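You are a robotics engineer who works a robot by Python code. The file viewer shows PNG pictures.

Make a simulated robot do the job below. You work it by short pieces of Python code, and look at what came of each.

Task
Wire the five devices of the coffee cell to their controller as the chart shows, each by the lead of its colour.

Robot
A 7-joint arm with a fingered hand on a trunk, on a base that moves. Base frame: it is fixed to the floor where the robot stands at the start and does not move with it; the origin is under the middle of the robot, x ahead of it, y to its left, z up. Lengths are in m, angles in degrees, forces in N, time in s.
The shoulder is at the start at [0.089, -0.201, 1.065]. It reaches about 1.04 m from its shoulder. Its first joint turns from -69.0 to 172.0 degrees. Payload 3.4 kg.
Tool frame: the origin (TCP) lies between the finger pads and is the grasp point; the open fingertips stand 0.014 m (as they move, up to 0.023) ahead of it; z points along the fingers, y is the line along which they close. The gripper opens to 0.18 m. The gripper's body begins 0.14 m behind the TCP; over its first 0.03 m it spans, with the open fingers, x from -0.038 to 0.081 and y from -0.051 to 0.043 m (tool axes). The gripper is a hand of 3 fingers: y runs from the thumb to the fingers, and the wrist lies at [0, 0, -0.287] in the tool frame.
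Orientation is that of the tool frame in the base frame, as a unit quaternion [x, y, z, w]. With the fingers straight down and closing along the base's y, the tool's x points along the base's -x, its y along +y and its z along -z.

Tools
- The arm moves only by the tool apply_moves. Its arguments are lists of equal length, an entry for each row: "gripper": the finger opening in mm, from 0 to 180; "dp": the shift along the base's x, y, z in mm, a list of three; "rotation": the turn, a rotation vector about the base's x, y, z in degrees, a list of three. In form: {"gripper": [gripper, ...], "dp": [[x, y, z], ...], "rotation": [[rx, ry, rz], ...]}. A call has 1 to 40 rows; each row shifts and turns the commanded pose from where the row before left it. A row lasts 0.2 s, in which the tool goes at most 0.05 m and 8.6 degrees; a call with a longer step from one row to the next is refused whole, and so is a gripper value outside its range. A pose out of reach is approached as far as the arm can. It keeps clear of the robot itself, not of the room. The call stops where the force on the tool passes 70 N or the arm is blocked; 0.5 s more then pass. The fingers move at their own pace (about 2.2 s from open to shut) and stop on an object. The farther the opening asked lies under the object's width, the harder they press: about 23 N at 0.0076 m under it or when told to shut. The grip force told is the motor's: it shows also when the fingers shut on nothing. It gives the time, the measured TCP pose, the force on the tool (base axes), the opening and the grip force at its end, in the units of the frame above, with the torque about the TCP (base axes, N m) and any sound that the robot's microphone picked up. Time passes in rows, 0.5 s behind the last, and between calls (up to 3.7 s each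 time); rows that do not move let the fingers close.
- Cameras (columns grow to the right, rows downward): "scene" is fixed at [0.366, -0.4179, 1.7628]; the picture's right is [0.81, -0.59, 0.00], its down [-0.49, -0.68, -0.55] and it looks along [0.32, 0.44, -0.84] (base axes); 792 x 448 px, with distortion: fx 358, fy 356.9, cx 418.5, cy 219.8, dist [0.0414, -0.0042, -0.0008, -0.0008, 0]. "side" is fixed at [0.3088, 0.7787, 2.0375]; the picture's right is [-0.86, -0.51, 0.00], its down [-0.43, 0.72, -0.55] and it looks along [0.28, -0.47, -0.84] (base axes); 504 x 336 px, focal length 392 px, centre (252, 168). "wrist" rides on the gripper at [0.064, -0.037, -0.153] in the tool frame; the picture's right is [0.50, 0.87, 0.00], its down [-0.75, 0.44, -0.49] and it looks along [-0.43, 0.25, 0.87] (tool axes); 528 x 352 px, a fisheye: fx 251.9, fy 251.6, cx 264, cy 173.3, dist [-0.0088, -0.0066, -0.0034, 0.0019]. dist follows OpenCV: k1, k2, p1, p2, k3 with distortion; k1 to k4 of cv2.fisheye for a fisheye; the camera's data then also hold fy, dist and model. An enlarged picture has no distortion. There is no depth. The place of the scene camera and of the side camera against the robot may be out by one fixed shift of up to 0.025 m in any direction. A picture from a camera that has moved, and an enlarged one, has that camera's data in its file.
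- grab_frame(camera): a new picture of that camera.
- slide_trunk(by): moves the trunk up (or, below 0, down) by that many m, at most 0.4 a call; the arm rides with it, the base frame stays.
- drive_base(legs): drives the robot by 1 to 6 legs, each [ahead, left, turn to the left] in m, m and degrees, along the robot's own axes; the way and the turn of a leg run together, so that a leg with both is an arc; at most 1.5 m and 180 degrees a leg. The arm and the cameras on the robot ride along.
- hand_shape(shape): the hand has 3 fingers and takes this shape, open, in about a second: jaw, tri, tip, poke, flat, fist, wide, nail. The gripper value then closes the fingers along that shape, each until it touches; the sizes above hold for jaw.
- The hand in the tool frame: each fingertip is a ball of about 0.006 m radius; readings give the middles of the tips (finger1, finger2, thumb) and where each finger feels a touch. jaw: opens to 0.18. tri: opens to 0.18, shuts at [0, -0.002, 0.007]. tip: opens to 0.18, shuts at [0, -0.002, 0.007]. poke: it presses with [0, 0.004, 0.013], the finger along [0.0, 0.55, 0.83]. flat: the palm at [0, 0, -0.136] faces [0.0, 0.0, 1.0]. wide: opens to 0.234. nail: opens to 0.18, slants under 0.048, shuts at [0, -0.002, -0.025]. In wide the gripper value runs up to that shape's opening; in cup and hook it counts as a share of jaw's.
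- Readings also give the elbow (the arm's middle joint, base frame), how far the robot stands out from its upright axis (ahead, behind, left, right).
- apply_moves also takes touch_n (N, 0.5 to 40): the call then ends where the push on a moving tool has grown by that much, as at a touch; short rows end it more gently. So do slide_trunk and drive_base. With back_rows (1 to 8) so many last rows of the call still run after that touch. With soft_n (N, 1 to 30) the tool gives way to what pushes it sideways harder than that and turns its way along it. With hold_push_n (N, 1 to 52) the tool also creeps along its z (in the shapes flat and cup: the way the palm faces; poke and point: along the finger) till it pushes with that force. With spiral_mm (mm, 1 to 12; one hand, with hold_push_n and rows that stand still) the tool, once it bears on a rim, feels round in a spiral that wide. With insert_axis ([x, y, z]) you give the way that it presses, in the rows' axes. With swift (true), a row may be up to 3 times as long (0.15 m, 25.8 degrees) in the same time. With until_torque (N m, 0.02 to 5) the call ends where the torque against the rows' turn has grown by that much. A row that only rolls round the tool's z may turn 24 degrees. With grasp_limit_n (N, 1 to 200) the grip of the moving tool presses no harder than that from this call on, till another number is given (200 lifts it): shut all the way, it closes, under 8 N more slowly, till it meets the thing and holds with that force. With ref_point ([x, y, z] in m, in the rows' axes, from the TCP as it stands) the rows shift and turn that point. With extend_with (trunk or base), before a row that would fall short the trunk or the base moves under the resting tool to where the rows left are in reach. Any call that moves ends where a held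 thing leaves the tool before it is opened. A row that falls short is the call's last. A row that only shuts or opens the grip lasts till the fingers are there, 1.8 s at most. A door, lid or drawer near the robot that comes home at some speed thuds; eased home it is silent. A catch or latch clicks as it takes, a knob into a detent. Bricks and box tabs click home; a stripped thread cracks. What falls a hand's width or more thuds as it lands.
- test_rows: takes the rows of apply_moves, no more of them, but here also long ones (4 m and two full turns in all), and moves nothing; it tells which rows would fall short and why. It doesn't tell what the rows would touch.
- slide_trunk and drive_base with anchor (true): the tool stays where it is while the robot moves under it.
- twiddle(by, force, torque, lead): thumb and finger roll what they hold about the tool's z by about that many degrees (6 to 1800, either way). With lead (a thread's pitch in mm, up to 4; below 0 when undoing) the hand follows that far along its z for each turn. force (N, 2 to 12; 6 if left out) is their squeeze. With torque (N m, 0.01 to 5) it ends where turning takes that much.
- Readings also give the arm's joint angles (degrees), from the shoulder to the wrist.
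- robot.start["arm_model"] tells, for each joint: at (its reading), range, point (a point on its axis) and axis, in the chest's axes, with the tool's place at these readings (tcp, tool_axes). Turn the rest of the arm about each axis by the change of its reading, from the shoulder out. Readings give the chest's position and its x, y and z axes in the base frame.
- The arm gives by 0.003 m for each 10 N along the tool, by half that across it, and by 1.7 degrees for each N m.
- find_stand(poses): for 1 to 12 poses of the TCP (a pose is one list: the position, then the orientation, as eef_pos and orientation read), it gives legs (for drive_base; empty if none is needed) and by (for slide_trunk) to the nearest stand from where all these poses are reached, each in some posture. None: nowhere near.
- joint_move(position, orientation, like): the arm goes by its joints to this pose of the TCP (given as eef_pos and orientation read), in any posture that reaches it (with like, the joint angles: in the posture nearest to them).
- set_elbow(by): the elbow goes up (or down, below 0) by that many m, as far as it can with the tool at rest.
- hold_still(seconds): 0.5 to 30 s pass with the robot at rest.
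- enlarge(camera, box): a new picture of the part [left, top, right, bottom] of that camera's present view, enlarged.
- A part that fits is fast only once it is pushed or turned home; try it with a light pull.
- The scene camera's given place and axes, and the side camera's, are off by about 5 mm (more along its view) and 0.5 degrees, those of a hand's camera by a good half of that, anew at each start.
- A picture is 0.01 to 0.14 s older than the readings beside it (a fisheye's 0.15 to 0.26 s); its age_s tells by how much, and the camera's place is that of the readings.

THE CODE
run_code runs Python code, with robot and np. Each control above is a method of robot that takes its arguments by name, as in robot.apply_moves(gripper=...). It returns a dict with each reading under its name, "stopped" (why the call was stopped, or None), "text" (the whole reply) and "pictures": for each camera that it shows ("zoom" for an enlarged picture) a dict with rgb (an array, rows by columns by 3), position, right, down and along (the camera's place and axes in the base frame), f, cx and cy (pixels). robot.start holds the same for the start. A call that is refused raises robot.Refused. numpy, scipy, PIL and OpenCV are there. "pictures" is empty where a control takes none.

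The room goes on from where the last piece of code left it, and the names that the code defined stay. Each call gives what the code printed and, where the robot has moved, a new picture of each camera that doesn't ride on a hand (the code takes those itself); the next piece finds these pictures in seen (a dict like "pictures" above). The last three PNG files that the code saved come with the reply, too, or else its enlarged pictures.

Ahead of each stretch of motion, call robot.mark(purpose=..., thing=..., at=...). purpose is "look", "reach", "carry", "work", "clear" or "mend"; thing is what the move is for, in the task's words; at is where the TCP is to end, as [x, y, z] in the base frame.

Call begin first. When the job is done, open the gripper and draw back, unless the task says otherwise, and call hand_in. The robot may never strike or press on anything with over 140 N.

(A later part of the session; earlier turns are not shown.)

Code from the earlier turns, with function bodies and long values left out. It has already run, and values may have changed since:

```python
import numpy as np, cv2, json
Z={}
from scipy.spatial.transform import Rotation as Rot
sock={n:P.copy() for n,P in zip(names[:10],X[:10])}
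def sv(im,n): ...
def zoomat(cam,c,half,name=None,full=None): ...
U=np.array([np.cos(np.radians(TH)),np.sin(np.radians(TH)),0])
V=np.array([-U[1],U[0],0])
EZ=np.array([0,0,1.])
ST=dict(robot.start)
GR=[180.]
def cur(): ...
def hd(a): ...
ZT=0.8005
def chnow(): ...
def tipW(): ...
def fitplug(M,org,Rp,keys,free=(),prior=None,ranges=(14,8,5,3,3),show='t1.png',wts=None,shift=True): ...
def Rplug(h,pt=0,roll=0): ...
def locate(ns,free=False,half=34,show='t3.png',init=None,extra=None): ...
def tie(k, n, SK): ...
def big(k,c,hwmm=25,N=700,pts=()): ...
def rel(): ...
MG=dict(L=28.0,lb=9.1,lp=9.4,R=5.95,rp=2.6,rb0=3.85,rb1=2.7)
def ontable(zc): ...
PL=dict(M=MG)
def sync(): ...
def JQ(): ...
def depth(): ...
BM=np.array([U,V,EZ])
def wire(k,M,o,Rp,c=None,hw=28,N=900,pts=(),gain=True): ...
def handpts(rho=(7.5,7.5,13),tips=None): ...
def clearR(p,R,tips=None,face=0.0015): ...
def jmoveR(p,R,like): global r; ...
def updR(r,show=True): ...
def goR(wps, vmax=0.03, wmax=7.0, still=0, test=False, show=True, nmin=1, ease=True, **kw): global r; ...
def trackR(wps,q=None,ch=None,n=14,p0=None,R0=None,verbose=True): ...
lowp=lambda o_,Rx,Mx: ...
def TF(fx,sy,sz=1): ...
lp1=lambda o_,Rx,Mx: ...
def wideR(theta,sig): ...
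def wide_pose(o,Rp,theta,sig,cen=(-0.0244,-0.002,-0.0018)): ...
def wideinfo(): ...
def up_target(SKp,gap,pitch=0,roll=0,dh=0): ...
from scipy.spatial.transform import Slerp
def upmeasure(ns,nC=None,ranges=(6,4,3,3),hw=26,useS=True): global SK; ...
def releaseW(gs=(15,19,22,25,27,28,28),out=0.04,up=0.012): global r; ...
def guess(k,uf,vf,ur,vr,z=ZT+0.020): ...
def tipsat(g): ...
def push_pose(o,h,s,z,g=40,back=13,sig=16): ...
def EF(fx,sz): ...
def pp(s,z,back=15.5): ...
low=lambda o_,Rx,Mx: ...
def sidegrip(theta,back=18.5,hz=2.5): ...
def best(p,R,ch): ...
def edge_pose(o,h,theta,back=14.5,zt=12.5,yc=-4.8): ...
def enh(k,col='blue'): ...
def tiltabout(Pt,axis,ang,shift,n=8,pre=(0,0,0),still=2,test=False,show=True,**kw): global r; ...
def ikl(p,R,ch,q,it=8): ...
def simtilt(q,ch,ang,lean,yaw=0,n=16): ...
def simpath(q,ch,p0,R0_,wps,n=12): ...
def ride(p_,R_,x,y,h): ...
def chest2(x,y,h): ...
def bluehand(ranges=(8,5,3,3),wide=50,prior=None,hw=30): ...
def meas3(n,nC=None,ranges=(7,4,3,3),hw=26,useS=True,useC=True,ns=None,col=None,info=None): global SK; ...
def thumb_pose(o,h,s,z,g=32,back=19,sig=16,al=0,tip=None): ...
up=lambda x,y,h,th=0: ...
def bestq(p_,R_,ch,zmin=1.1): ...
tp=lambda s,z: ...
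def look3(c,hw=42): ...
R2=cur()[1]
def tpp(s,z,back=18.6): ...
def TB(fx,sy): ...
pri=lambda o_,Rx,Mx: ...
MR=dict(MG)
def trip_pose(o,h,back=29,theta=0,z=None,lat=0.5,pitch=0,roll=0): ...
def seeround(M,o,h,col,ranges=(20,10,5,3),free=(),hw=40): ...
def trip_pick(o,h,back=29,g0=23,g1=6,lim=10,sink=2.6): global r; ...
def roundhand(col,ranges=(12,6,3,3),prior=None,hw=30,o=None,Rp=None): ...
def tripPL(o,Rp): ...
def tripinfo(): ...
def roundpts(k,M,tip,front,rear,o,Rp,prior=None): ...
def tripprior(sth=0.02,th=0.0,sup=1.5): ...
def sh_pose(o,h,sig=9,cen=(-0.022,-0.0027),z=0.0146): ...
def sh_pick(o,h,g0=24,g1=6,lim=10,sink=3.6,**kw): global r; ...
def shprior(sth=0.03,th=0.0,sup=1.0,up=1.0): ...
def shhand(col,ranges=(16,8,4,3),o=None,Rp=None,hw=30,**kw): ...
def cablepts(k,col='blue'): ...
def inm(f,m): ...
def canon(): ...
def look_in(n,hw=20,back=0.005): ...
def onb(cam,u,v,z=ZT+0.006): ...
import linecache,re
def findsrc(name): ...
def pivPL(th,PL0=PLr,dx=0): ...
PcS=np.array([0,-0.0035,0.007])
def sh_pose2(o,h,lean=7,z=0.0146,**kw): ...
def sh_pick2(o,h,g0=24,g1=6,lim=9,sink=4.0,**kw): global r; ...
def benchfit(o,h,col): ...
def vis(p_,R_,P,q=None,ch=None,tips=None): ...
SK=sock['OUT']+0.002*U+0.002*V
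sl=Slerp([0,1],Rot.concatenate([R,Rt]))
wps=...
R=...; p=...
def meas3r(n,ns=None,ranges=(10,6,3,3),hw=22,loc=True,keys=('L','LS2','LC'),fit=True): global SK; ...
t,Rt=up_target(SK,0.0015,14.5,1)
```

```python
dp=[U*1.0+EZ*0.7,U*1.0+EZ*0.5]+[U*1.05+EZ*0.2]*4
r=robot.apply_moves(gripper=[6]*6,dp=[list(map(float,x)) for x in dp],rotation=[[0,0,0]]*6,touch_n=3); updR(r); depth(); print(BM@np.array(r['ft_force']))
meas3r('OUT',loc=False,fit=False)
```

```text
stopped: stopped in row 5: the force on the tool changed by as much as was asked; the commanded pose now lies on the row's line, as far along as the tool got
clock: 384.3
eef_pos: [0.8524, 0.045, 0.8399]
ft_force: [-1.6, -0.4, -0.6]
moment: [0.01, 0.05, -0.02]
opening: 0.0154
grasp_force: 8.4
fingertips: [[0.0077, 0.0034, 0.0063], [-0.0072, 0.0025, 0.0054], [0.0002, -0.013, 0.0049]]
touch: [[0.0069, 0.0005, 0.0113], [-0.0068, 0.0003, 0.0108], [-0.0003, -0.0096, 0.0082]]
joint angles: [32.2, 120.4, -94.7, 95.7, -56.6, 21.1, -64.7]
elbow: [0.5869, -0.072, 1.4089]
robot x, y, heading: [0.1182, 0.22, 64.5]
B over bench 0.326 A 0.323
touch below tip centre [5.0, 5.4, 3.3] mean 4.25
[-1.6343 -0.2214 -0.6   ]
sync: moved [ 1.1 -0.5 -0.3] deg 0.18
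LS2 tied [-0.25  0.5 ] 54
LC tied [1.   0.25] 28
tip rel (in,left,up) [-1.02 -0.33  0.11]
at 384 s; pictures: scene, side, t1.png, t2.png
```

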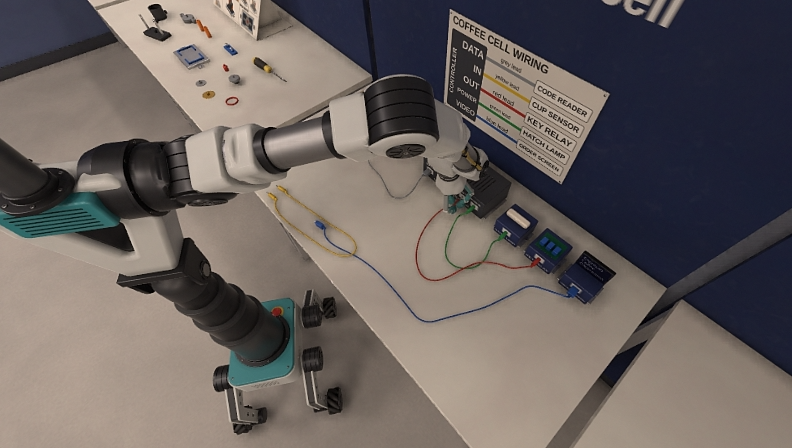

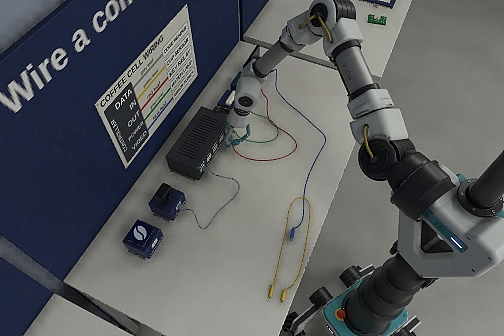

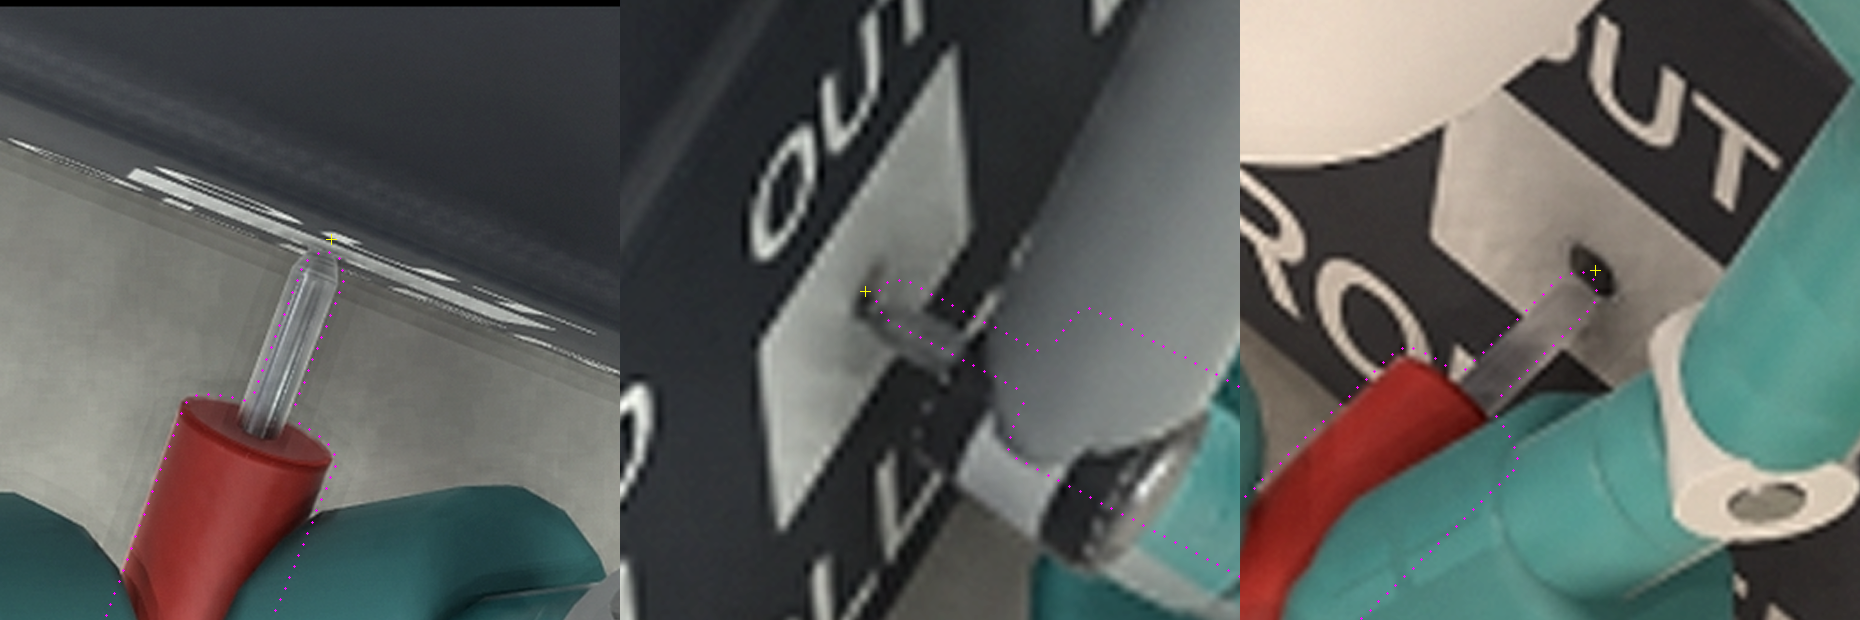

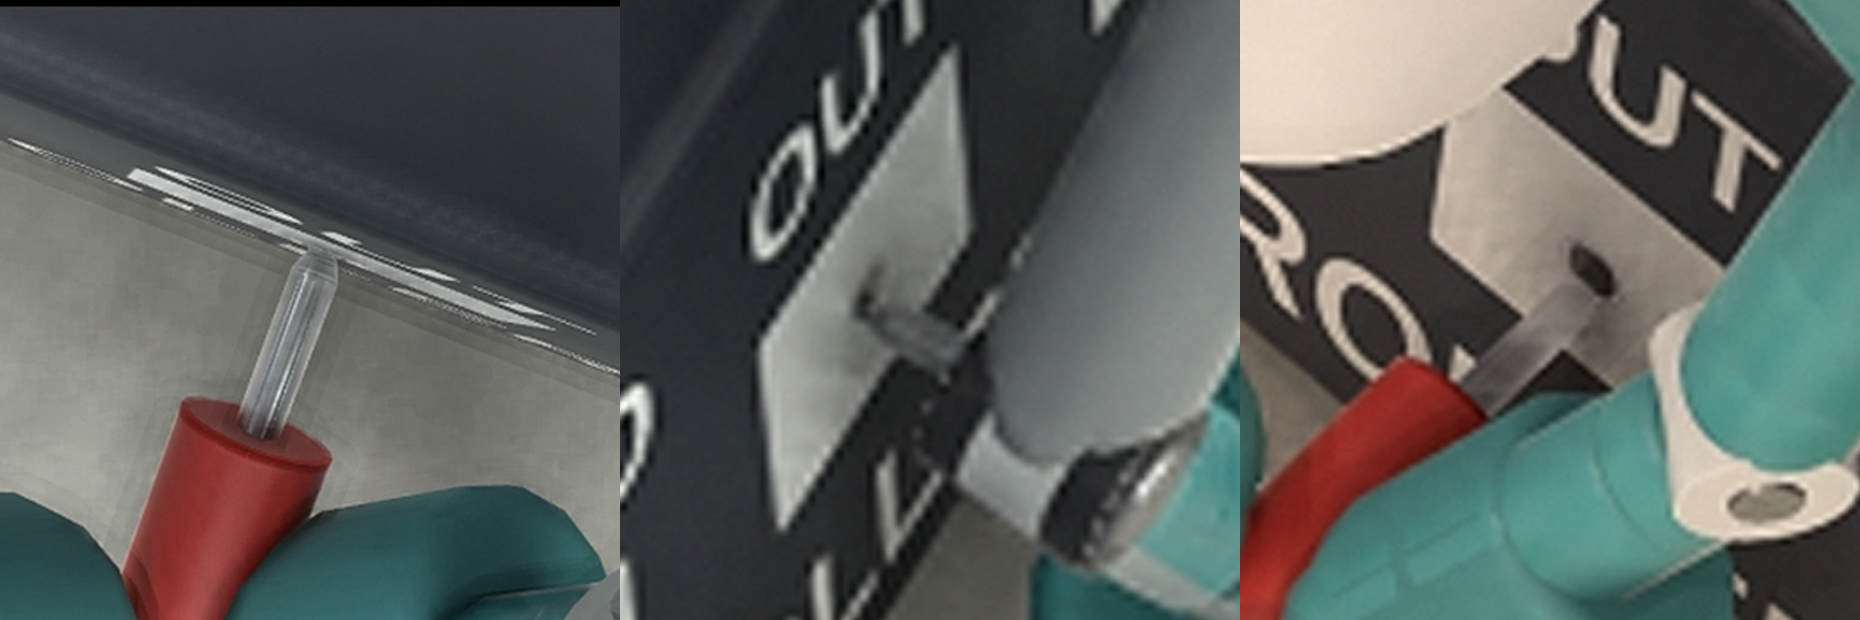

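```python
meas3r('OUT',['OUT','VIDEO'],ranges=(8,6,4,3,3))
```

```text
sync: moved [0. 0. 0.] deg 0.00
locate OUT shift (in,left,up) mm [ 2.39 -0.36 -0.97] turn deg [-0.07 -0.06  0.06] size 30.11 21.9 med res 0.15 [55, 56]
LS2 tied [-0.25  0.5 ] 54
LC tied [1.   0.25] 28
front [0.8791 0.0524 0.8344] heading 6.7 pitch 11.7  pts [76, 21, 41] med res 0.38 offs mm [[-0.0, -0.0], [0.0, 0.0]] {}
theta 2.1 azimuth 350.2 tips (ahead,left,up) [[-17.4, -9.3, 4.5], [-32.0, -5.9, 4.9], [-22.1, 8.1, 5.7]]
tip rel (in,left,up) [-0.48  0.04 -2.37]
at 384 s; pictures: t1.png, t2.png
```

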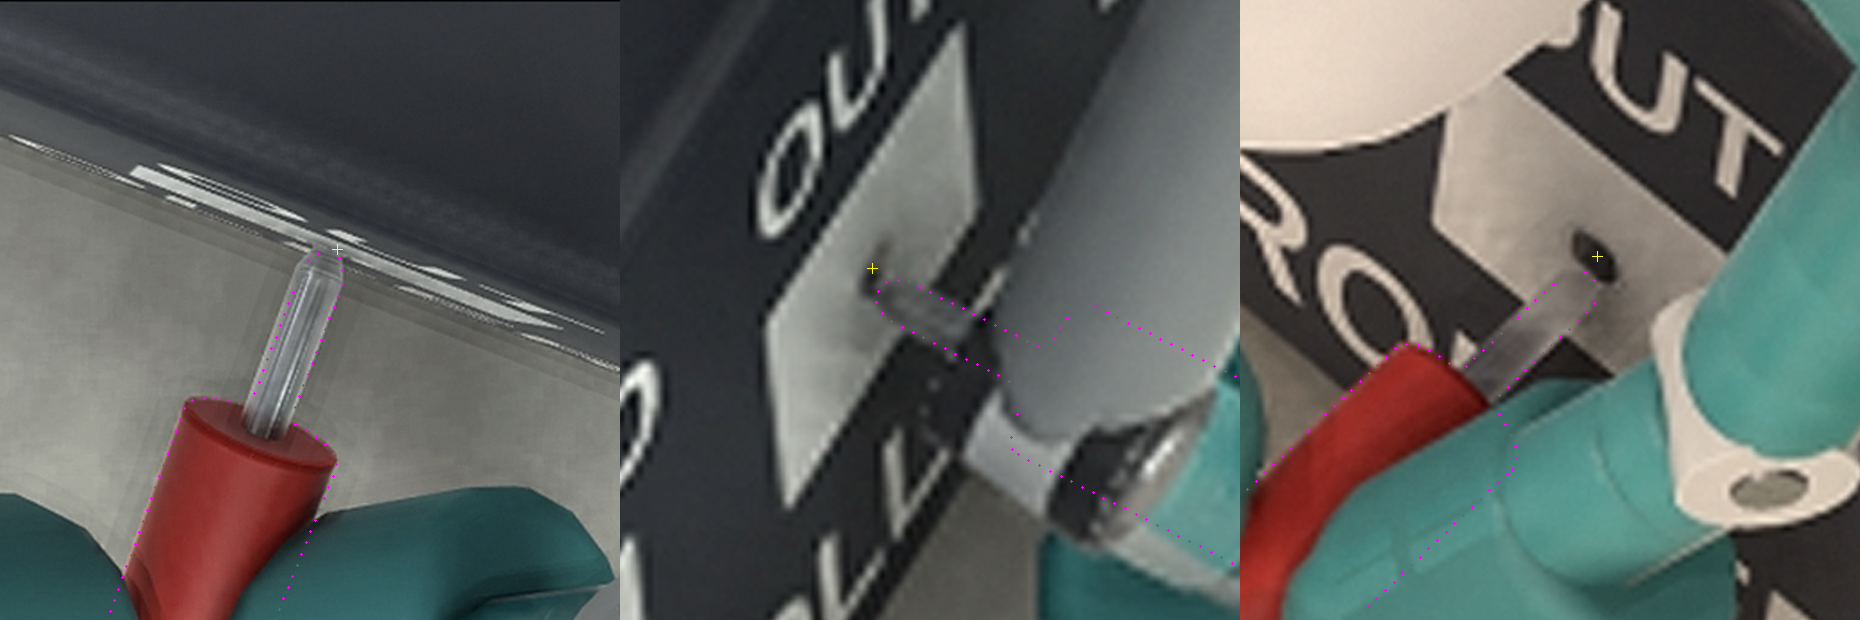

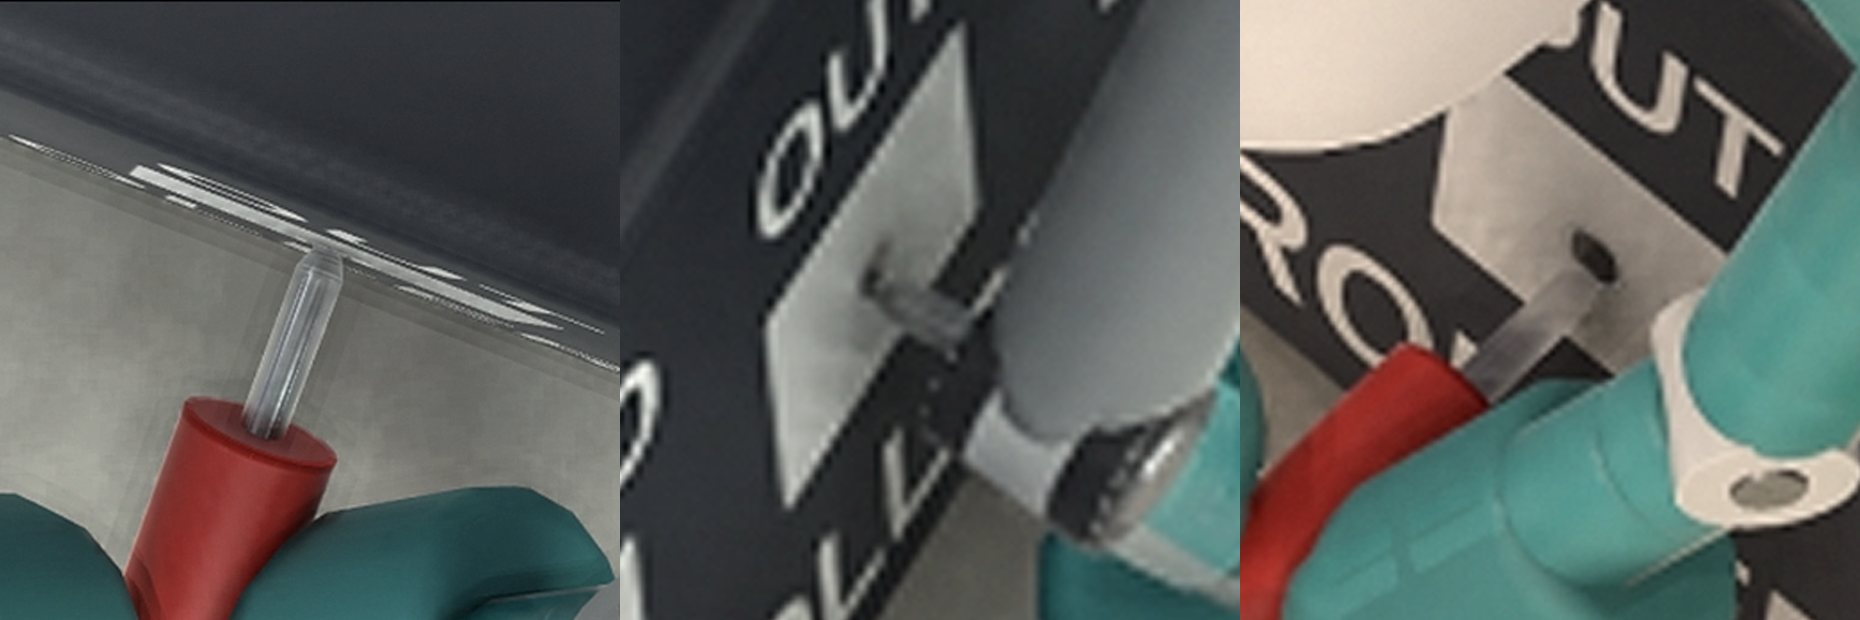

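```python
dp=[-U*0.9+EZ*1.5,-U*0.2+EZ*1.4]
r=robot.apply_moves(gripper=[6]*2,dp=[list(map(float,x)) for x in dp],rotation=[[0,0,0]]*2,grasp_limit_n=3.5); updR(r); depth(); print(BM@np.array(r['ft_force']))
meas3r('OUT',['OUT','VIDEO'],ranges=(8,6,4,3,3))
```

```text
stopped: stopped in row 2: the held thing left the tool; the commanded pose is now the measured one
clock: 385.7
eef_pos: [0.8522, 0.0441, 0.8436]
ft_force: [0.3, -0.1, -0.8]
moment: [-0.01, 0.0, 0.0]
opening: 0.0081
grasp_force: 3.7
fingertips: [[0.0061, 0.0039, 0.0064], [-0.0061, 0.003, 0.0069], [0.0002, -0.0088, 0.0062]]
joint angles: [31.9, 121.0, -94.3, 96.3, -56.7, 21.2, -64.4]
elbow: [0.5886, -0.0665, 1.4114]
robot x, y, heading: [0.1183, 0.22, 64.5]
B over bench 0.330 A 0.327
no touch
[ 0.2872 -0.1324 -0.8   ]
sync: moved [ 0.   0.5 -0.2] deg 0.21
locate OUT shift (in,left,up) mm [ 1.98 -0.6  -0.66] turn deg [-0.04 -0.02  0.07] size 30.1 21.9 med res 0.14 [56, 56]
LS2 tied [-0.25  0.5 ] 58
LC tied [1.   0.25] 36
front [0.8787 0.0516 0.8368] heading 1.6 pitch 0.8  pts [69, 19, 9] med res 0.61 offs mm [[-0.0, 0.0], [0.0, -0.0]] {}
theta 12.9 azimuth 355.6 tips (ahead,left,up) [[-19.5, -10.4, 2.2], [-31.1, -8.5, -1.0], [-24.3, 2.7, 1.3]]
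tip rel (in,left,up) [-0.3  -1.58 -2.78]
at 386 s; pictures: scene, side, t1.png, t2.png
```

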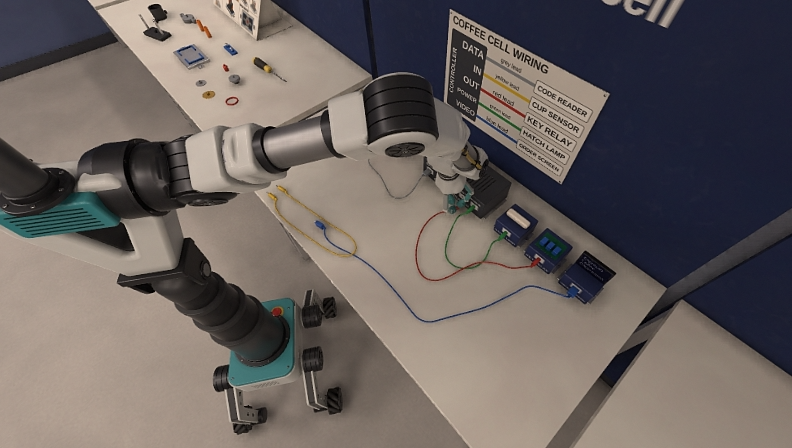

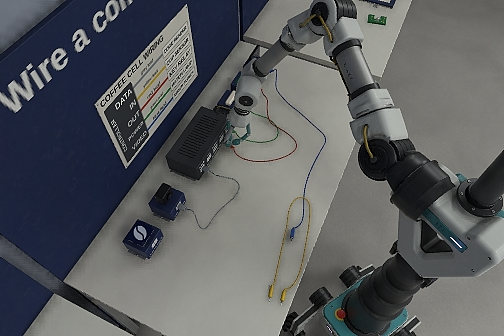

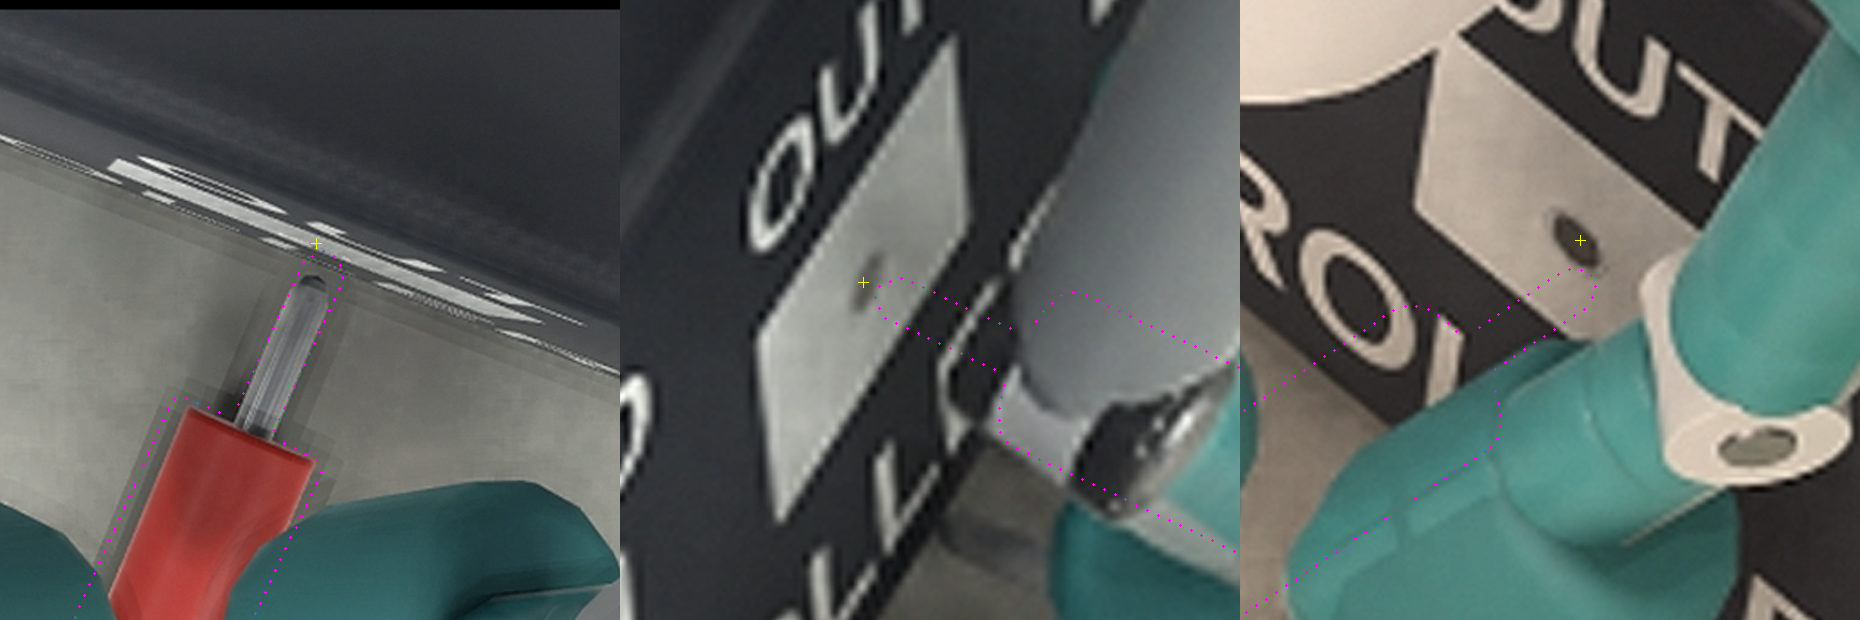

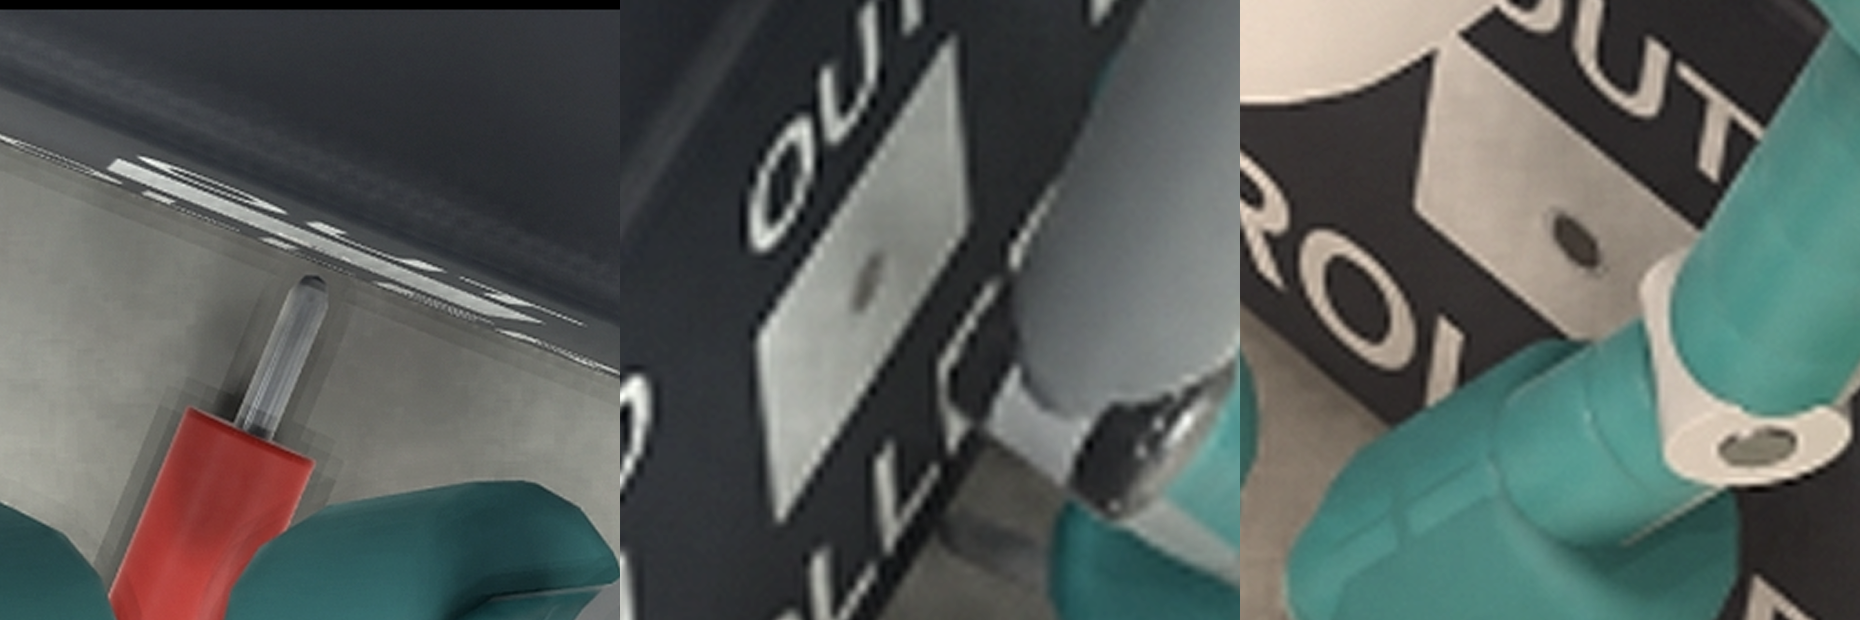

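```python
ks=[k for k,v in linecache.cache.items() if len(v)>=3 and 'site-packages' not in k and 'lib/python' not in k]
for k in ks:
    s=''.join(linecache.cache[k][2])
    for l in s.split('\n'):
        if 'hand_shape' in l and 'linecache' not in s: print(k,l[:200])
c=sock['OUT']-0.035*U; c[2]=ZT+0.006
Z['L']=zoomat('wrist',c,75); Z['LS']=zoomat('side',c,22); Z['LC']=zoomat('scene',c,28)
sv(np.hstack([wire(k,None,c,R2,c=c,hw=70,N=620) for k in ('L','LS','LC')]),'t1.png')
```

```text
at 386 s; pictures: t1.png
```

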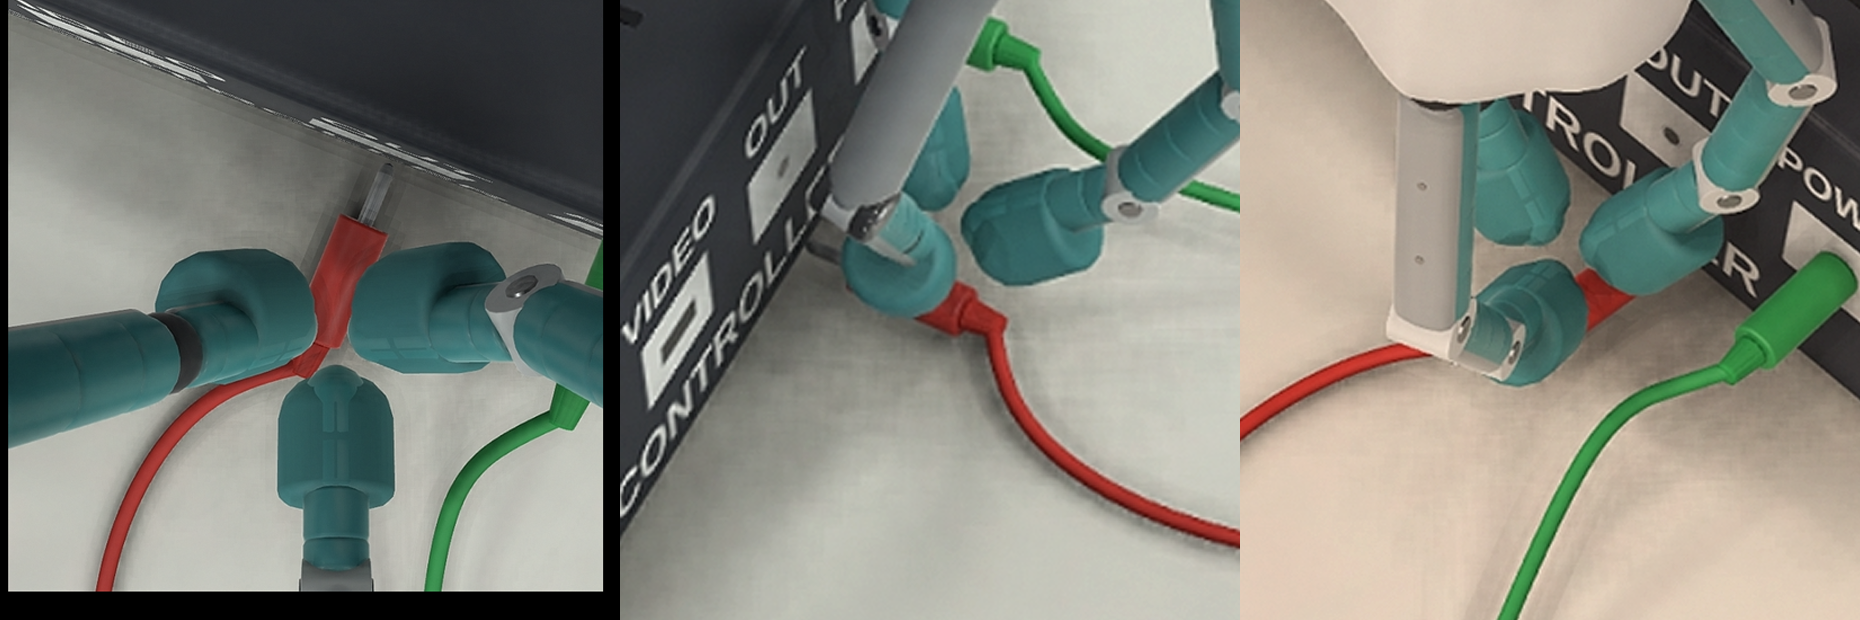

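```python
print(len(ks),ks[:5],ks[-3:])
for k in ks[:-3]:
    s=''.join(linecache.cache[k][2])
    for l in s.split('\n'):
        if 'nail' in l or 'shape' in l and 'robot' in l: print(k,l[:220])
```

```text
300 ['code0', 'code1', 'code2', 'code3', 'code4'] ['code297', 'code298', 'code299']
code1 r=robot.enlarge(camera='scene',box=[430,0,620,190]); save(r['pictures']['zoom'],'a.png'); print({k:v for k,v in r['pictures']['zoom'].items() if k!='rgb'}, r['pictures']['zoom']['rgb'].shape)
at 386 s; pictures: none, as the robot has not moved
```

```python
sync(); p,R=cur(); Z['L']=zoomat('wrist',c+0.01*U,50)
wire('L',None,c,R2,c=c+0.01*U,hw=40,N=800)
o0=SK-0.017*U; o0[2]=ZT+0.006
o,Rp,_=fitplug(MR,o0,Rplug(3),[enh('L','red')],prior=lambda o_,Rx,M_:[(o_[2]-(SK[2]-0.0339))/0.0001]*2+[Rx.apply([1,0,0])[2]/0.005],ranges=(24,14,8,4,3),show='t1.png')
oR3=o.copy(); hR3=Rp.as_euler('ZYX',degrees=True)[0]; print((o-SK)@BM.T*1000,hR3)
print(MG)
```

```text
sync: moved [0. 0. 0.] deg 0.00
front [0.8777 0.0516 0.8059] heading 357.6 pitch -0.0  pts [21] med res 0.37 offs mm [] {}
[-14.4788  -0.4148 -33.9   ] -2.3607552331416146
{'L': 28.0, 'lb': 9.1, 'lp': 9.4, 'R': 5.95, 'rp': 2.6, 'rb0': 3.85, 'rb1': 2.7}
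at 386 s; pictures: t1.png
```

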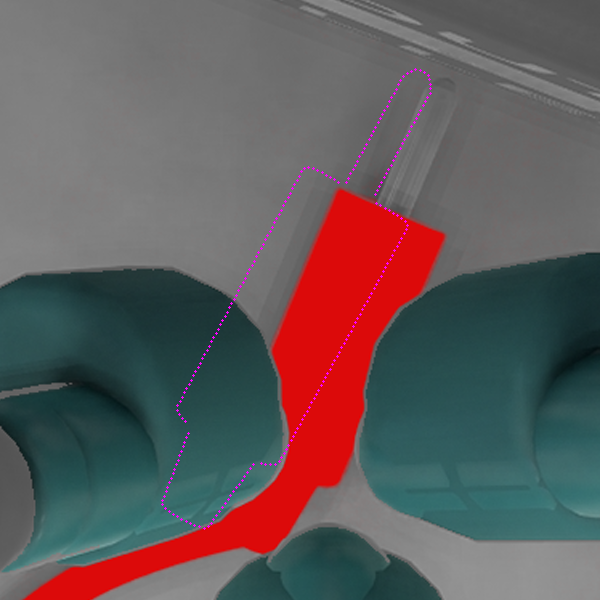

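```python
o,Rp,_=fitplug(MR,oR3-0.0042*V-0.0005*U,Rplug(2),['L'],prior=lambda o_,Rx,M_:[(o_[2]-(SK[2]-0.0339))/0.0001]*2+[Rx.apply([1,0,0])[2]/0.005],ranges=(10,6,4,3),show='t1.png')
oR3=o.copy(); hR3=Rp.as_euler('ZYX',degrees=True)[0]; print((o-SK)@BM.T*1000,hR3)
print(findsrc('wideR'))
def tipsg(g):
    rf=np.interp(g,[12,25,180],[7.5,18.5,96]); rt=np.interp(g,[12,25,180],[13,19,96]); return [[rf*0.866/1000,rf*0.5/1000,0.007],[-rf*0.866/1000,rf*0.5/1000,0.007],[0,-rt/1000,0.007]]
def capclear(p_,R_,a,b,rad,tips):
    H=handpts(tips=tips); P=p_+R_.apply(H[:,:3]); d=b-a; s=np.clip((P-a)@d/(d@d),0,1); c=np.linalg.norm(P-a-np.outer(s,d),axis=1)-H[:,3]-rad; return round(float(c.min())*1000,1),int(H[c.argmin(),4])
def sh_pose3(o,h,th,lean,sig=9,cen=(-0.022,-0.0027),z=0.0076):
    # hand tilted by th about the pinch and leaned (right +); the pinch z over the bench
    t,Rt=sh_pose(o,h,sig=sig,cen=cen,z=z+0.007); Rl=Rot.from_rotvec(hd(h)*np.radians(lean))*Rot.from_rotvec(-hd(h+90)*np.radians(th))*Rt; return t+Rt.apply(PcS)-Rl.apply(PcS),Rl
GP=(sock['POWER']+0.002*U,sock['POWER']-0.037*U,0.006)
for th in (10,15,20,25):
    for ln in (0,-8,-15):
        t,Rt=sh_pose3(oR3,hR3,th,ln); row=[]
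        for g in (12,20,24):
            tp=tipsg(g); row.append((g,clearR(t,Rt,tp).get('CTRL'),capclear(t,Rt,*GP,tp)))
        print(th,ln,row,[round(float((t+Rt.apply(x))[2]-ZT)*1000,1) for x in tipsg(12)])
```

```text
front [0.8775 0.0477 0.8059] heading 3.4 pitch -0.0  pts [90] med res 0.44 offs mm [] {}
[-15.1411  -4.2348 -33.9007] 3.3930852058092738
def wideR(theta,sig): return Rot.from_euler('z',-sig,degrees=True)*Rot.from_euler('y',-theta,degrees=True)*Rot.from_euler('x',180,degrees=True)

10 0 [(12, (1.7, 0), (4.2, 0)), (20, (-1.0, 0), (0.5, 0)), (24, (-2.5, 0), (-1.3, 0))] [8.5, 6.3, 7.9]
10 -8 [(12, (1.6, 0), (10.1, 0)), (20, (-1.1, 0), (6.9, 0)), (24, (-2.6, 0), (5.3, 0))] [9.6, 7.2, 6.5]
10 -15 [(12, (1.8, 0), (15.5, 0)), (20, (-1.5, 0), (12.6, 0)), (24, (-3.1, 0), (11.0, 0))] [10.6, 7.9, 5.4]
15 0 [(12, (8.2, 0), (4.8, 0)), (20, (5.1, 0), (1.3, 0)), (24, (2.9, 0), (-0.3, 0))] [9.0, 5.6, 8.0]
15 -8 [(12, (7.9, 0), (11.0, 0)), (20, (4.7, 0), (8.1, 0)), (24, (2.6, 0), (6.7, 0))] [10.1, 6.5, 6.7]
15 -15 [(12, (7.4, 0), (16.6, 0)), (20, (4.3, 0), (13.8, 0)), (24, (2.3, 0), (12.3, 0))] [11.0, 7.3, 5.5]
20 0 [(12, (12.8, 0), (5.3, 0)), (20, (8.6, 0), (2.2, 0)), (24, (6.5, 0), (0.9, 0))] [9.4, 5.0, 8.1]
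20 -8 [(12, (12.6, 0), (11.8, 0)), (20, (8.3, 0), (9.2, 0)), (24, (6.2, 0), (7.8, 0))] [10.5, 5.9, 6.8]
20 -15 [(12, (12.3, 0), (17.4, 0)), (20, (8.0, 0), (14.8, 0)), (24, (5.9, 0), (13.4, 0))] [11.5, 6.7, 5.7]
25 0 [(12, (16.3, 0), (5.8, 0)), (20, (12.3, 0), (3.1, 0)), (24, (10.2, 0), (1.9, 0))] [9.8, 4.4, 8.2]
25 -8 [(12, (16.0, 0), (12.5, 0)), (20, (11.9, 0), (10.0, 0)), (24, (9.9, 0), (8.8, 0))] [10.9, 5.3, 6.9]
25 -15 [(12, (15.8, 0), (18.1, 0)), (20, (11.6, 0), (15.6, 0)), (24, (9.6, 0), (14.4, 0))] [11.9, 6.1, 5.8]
at 386 s; pictures: t1.png
```

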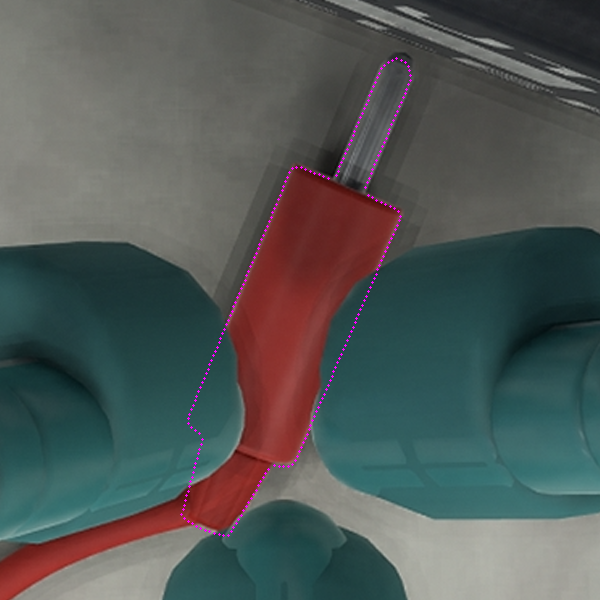

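```python
dz=SK[2]-sock['OUT'][2]
t,Rt=sh_pose3(oR3,hR3,16,-8,cen=(-0.0228,-0.0027)); t[2]+=dz; p,R=cur(); print((t-p)@BM.T*1000,np.degrees((Rt*R.inv()).as_rotvec())@BM.T)
for z in (0.022,0.012,0.004): tp=tipsg(22); print(z,clearR(t+[0,0,z],Rt,tp),capclear(t+[0,0,z],Rt,*GP,tp),[np.round((t+[0,0,z]+Rt.apply(x)-oR3)@BM.T*1000,1).tolist() for x in tp])
robot.mark(purpose='mend',thing='red lead plug that slipped out',at=[float(x) for x in t])
goR([(t+[0,0,0.018],Rt,20),(t+[0,0,0.009],Rt,22)],vmax=0.006,wmax=4,ease=False,show=False,grasp_limit_n=2)
goR([(t-[0,0,0.003],Rt,22)],vmax=0.004,touch_n=2.5,ease=False)
sync(); o,Rp=None,None
Z['L']=zoomat('wrist',oR3-0.012*hd(hR3),55); o,Rp,_=fitplug(MR,oR3,Rplug(hR3),['L'],prior=ontable(oR3[2]),ranges=(16,8,4,3),show='t1.png'); tripPL(o,Rplug(Rp.as_euler('ZYX',degrees=True)[0]))
```

```text
[  0.7005  -0.1179 -28.9284] [-9.2375 -1.9465 -2.5817]
0.022 {'CTRL': (5.2, 0), 'table': 27.5, 'palm': 162.2, 'wrist': 182.3} (16.3, 0) [[-11.5, -11.6, 28.7], [-37.5, -7.0, 20.6], [-19.4, 15.7, 22.2]]
0.012 {'CTRL': (5.2, 0), 'table': 17.5, 'palm': 152.2, 'wrist': 172.3} (12.3, 0) [[-11.5, -11.6, 18.7], [-37.5, -7.0, 10.6], [-19.4, 15.7, 12.2]]
0.004 {'CTRL': (5.2, 0), 'table': 9.5, 'palm': 144.2, 'wrist': 164.3} (9.0, 0) [[-11.5, -11.6, 10.7], [-37.5, -7.0, 2.6], [-19.4, 15.7, 4.2]]
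B over bench 0.322 A 0.302
stopped: stopped in row 4: the force on the tool changed by as much as was asked; the commanded pose now lies on the row's line, as far along as the tool got
clock: 388.7
eef_pos: [0.8528, 0.045, 0.8187]
ft_force: [0.0, 0.9, 1.7]
moment: [0.04, 0.0, -0.01]
opening: 0.0217
grasp_force: 0.0
fingertips: [[0.0142, 0.008, 0.0073], [-0.0146, 0.0079, 0.0074], [-0.0003, -0.0174, 0.0068]]
touch: [-, [-0.0151, 0.0051, 0.0139], -]
joint angles: [-1.6, 119.0, -72.0, 97.3, -75.0, 14.4, -31.7]
elbow: [0.6369, 0.0247, 1.4254]
robot x, y, heading: [0.1182, 0.22, 64.5]
B over bench 0.314 A 0.294
sync: moved [-0.3  0.4 -2.2] deg 0.15
front [0.8783 0.0484 0.8059] heading 3.2 pitch -0.0  pts [141] med res 0.47 offs mm [] {}
theta 16.0 azimuth 351.2 tips (ahead,left,up) [[-11.5, -13.1, 6.8], [-38.8, -8.6, -1.1], [-21.7, 14.2, 4.4]]
at 389 s; pictures: scene, side, t1.png
```

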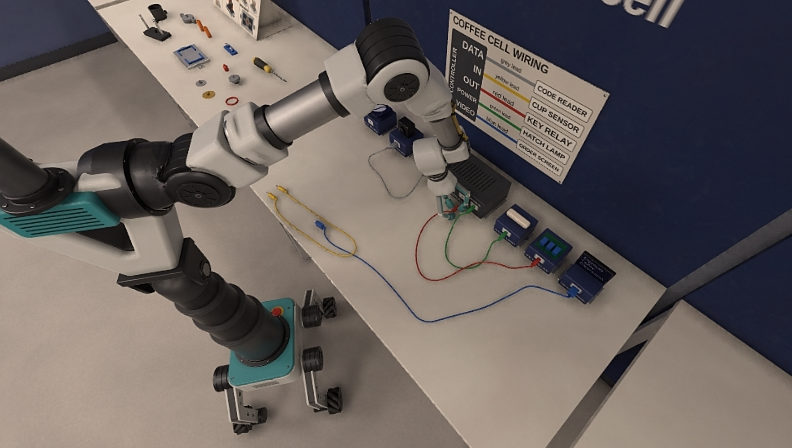

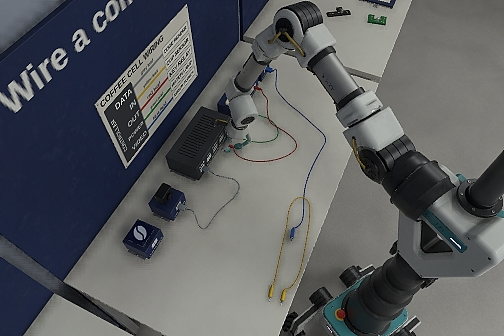

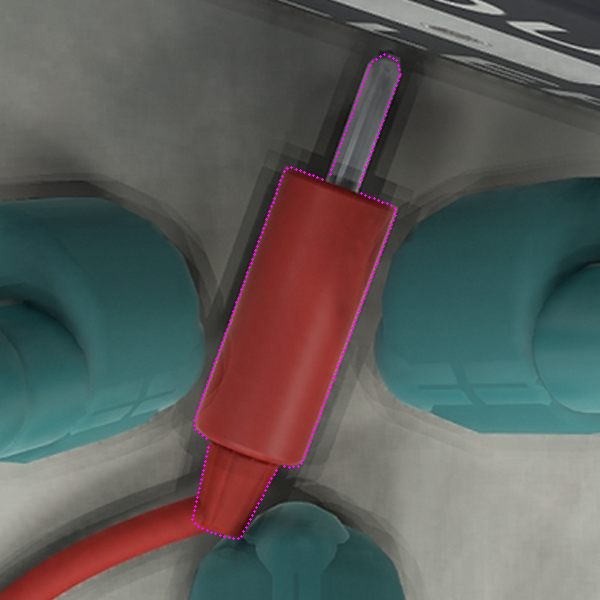

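```python
r=robot.apply_moves(gripper=[18,14,10,6,6,6,6,6,6],dp=[[0,0,0],[0,0,-0.5],[0,0,-0.7],[0,0,-0.8],[0,0,-0.8],[0,0,-1.5],[0,0,-1.5],[0,0,-1.5],[0,0,0]],rotation=[[0,0,0]]*9,grasp_limit_n=2); GR[0]=6; updR(r); depth()
p,R=cur(); print('tip heights',[round(float((p+R.apply(t_))[2]-ZT)*1000,1) for t_ in np.array(ST['fingertips'])])
o,Rp=benchfit(oR3,hR3,'red')
```

```text
stopped: None
clock: 390.8
eef_pos: [0.8528, 0.0446, 0.816]
ft_force: [-0.6, 0.1, 13.6]
moment: [0.07, 0.04, -0.03]
opening: 0.0176
grasp_force: 2.0
fingertips: [[0.0103, 0.0067, 0.0058], [-0.0096, 0.007, 0.0058], [-0.0004, -0.0126, 0.0063]]
touch: [[0.009, 0.0017, 0.0095], [-0.0097, 0.0025, 0.0121], [-0.0038, -0.0133, 0.0127]]
joint angles: [-1.9, 118.4, -71.9, 96.8, -75.3, 14.2, -31.6]
elbow: [0.6365, 0.0247, 1.421]
robot x, y, heading: [0.1182, 0.22, 64.5]
B over bench 0.312 A 0.292
touch below tip centre [3.7, 6.3, 6.4] mean 5.7
tip heights [13.6, 7.8, 8.2]
sync: moved [-0.5 -0.8 -0.8] deg 0.23
front [0.8789 0.0459 0.8073] heading 0.3 pitch -0.0  pts [100] med res 0.58 offs mm [] {}
theta 16.6 azimuth 354.1 tips (ahead,left,up) [[-15.8, -10.6, 4.8], [-34.8, -8.9, -0.9], [-23.9, 9.7, 1.8]]
at 391 s; pictures: scene, side, t1.png
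```

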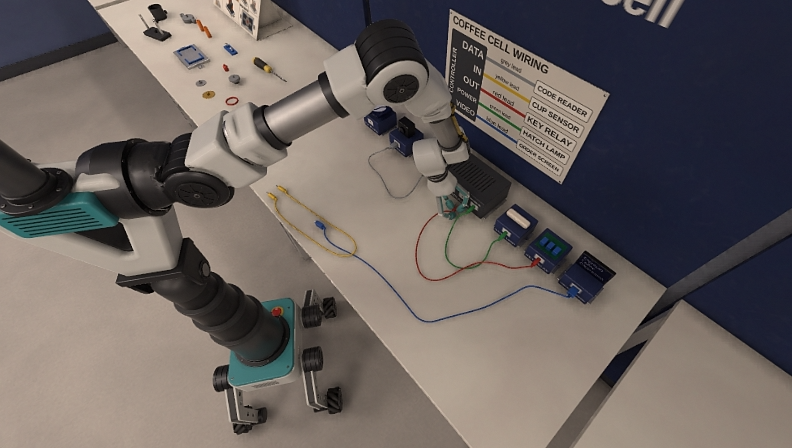

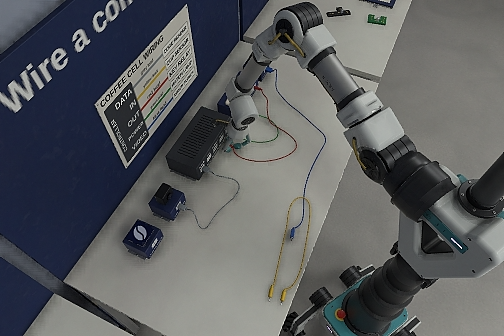

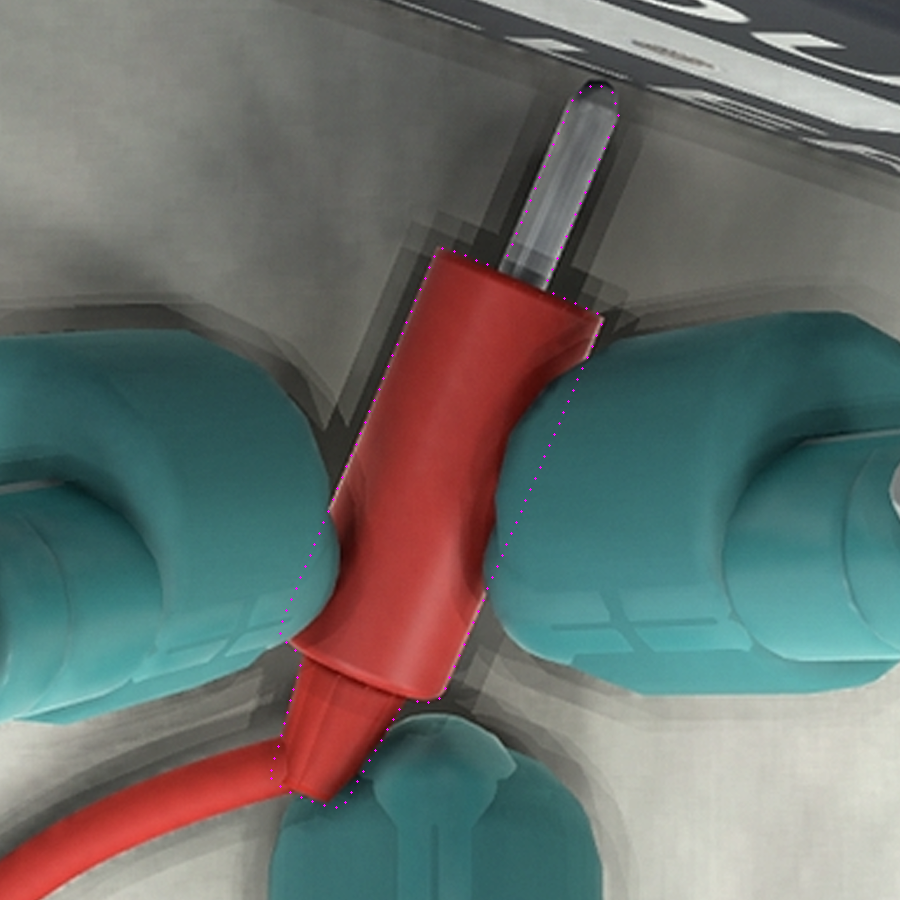

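```python
p,R=cur(); t,Rt=up_target(SK,0.0045,2,0); print((t-p)@BM.T*1000,np.degrees((Rt*R.inv()).as_rotvec())@BM.T)
for gap in (0.0045,-0.004,-0.007,-0.0133): print(gap,clearR(*up_target(SK,gap,2,0)),capclear(*up_target(SK,gap,2,0),*GP,ST['fingertips']))
sl=Slerp([0,1],Rot.concatenate([R,Rt])); print(simpath(JQ(),chnow(),p,R,[(t,Rt)]),vis(t,Rt,SK))
robot.mark(purpose='carry',thing='red lead plug to OUT socket',at=[float(x) for x in t])
r=robot.apply_moves(gripper=[6]*5,dp=[[0,0,2.5],[0,0,2],[0,0,1.5],list(-U*0.5+EZ*1.5),list(-U*1.5+EZ*2.5)],rotation=[[0,0,0]]*5,grasp_limit_n=3); updR(r); depth()
sync(); Z['L1']=robot.enlarge(camera='wrist',box=[214,75,324,185])['pictures']['zoom']
a,b=Z['L0']['rgb'],Z['L1']['rgb']; sv(np.hstack([a,b,(a//2+b//2)]),'t1.png')
```

```text
[-4.0121  2.4015 30.7856] [ 7.0533 -2.3724  6.1425]
0.0045 {'CTRL': (11.6, 0), 'table': 36.8, 'palm': 164.7, 'wrist': 191.0} (23.3, 0)
-0.004 {'CTRL': (3.1, 0), 'table': 36.8, 'palm': 164.7, 'wrist': 191.0} (23.3, 0)
-0.007 {'CTRL': (0.1, 0), 'table': 36.8, 'palm': 164.7, 'wrist': 191.0} (23.3, 0)
-0.0133 {'CTRL': (-6.2, 0), 'table': 36.8, 'palm': 164.7, 'wrist': 191.0} (23.3, 0)
[(array([ 26., 121., -92.,  99., -65.,  13., -58.]), 26, 3, np.float64(0.31), np.float64(0.0))] [(-3.5, 10), (19.4, 88)]
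stopped: None
clock: 392.3
eef_pos: [0.851, 0.0443, 0.8189]
ft_force: [0.1, 0.2, -1.0]
moment: [-0.01, -0.01, 0.02]
opening: 0.0147
grasp_force: 2.9
fingertips: [[0.0071, 0.0053, 0.0063], [-0.0078, 0.0053, 0.0062], [-0.0004, -0.0126, 0.0063]]
touch: [[0.0079, 0.0022, 0.0123], [-0.0084, 0.001, 0.0066], [0.0, -0.0078, 0.0076]]
joint angles: [-1.5, 119.3, -72.3, 97.7, -74.9, 14.2, -31.8]
elbow: [0.6367, 0.0229, 1.4273]
robot x, y, heading: [0.1183, 0.22, 64.5]
B over bench 0.315 A 0.295
touch below tip centre [6.0, 0.4, 1.3] mean 2.25
sync: moved [-0.2 -1.7 -0. ] deg 0.25
at 392 s; pictures: scene, side, t1.png
```

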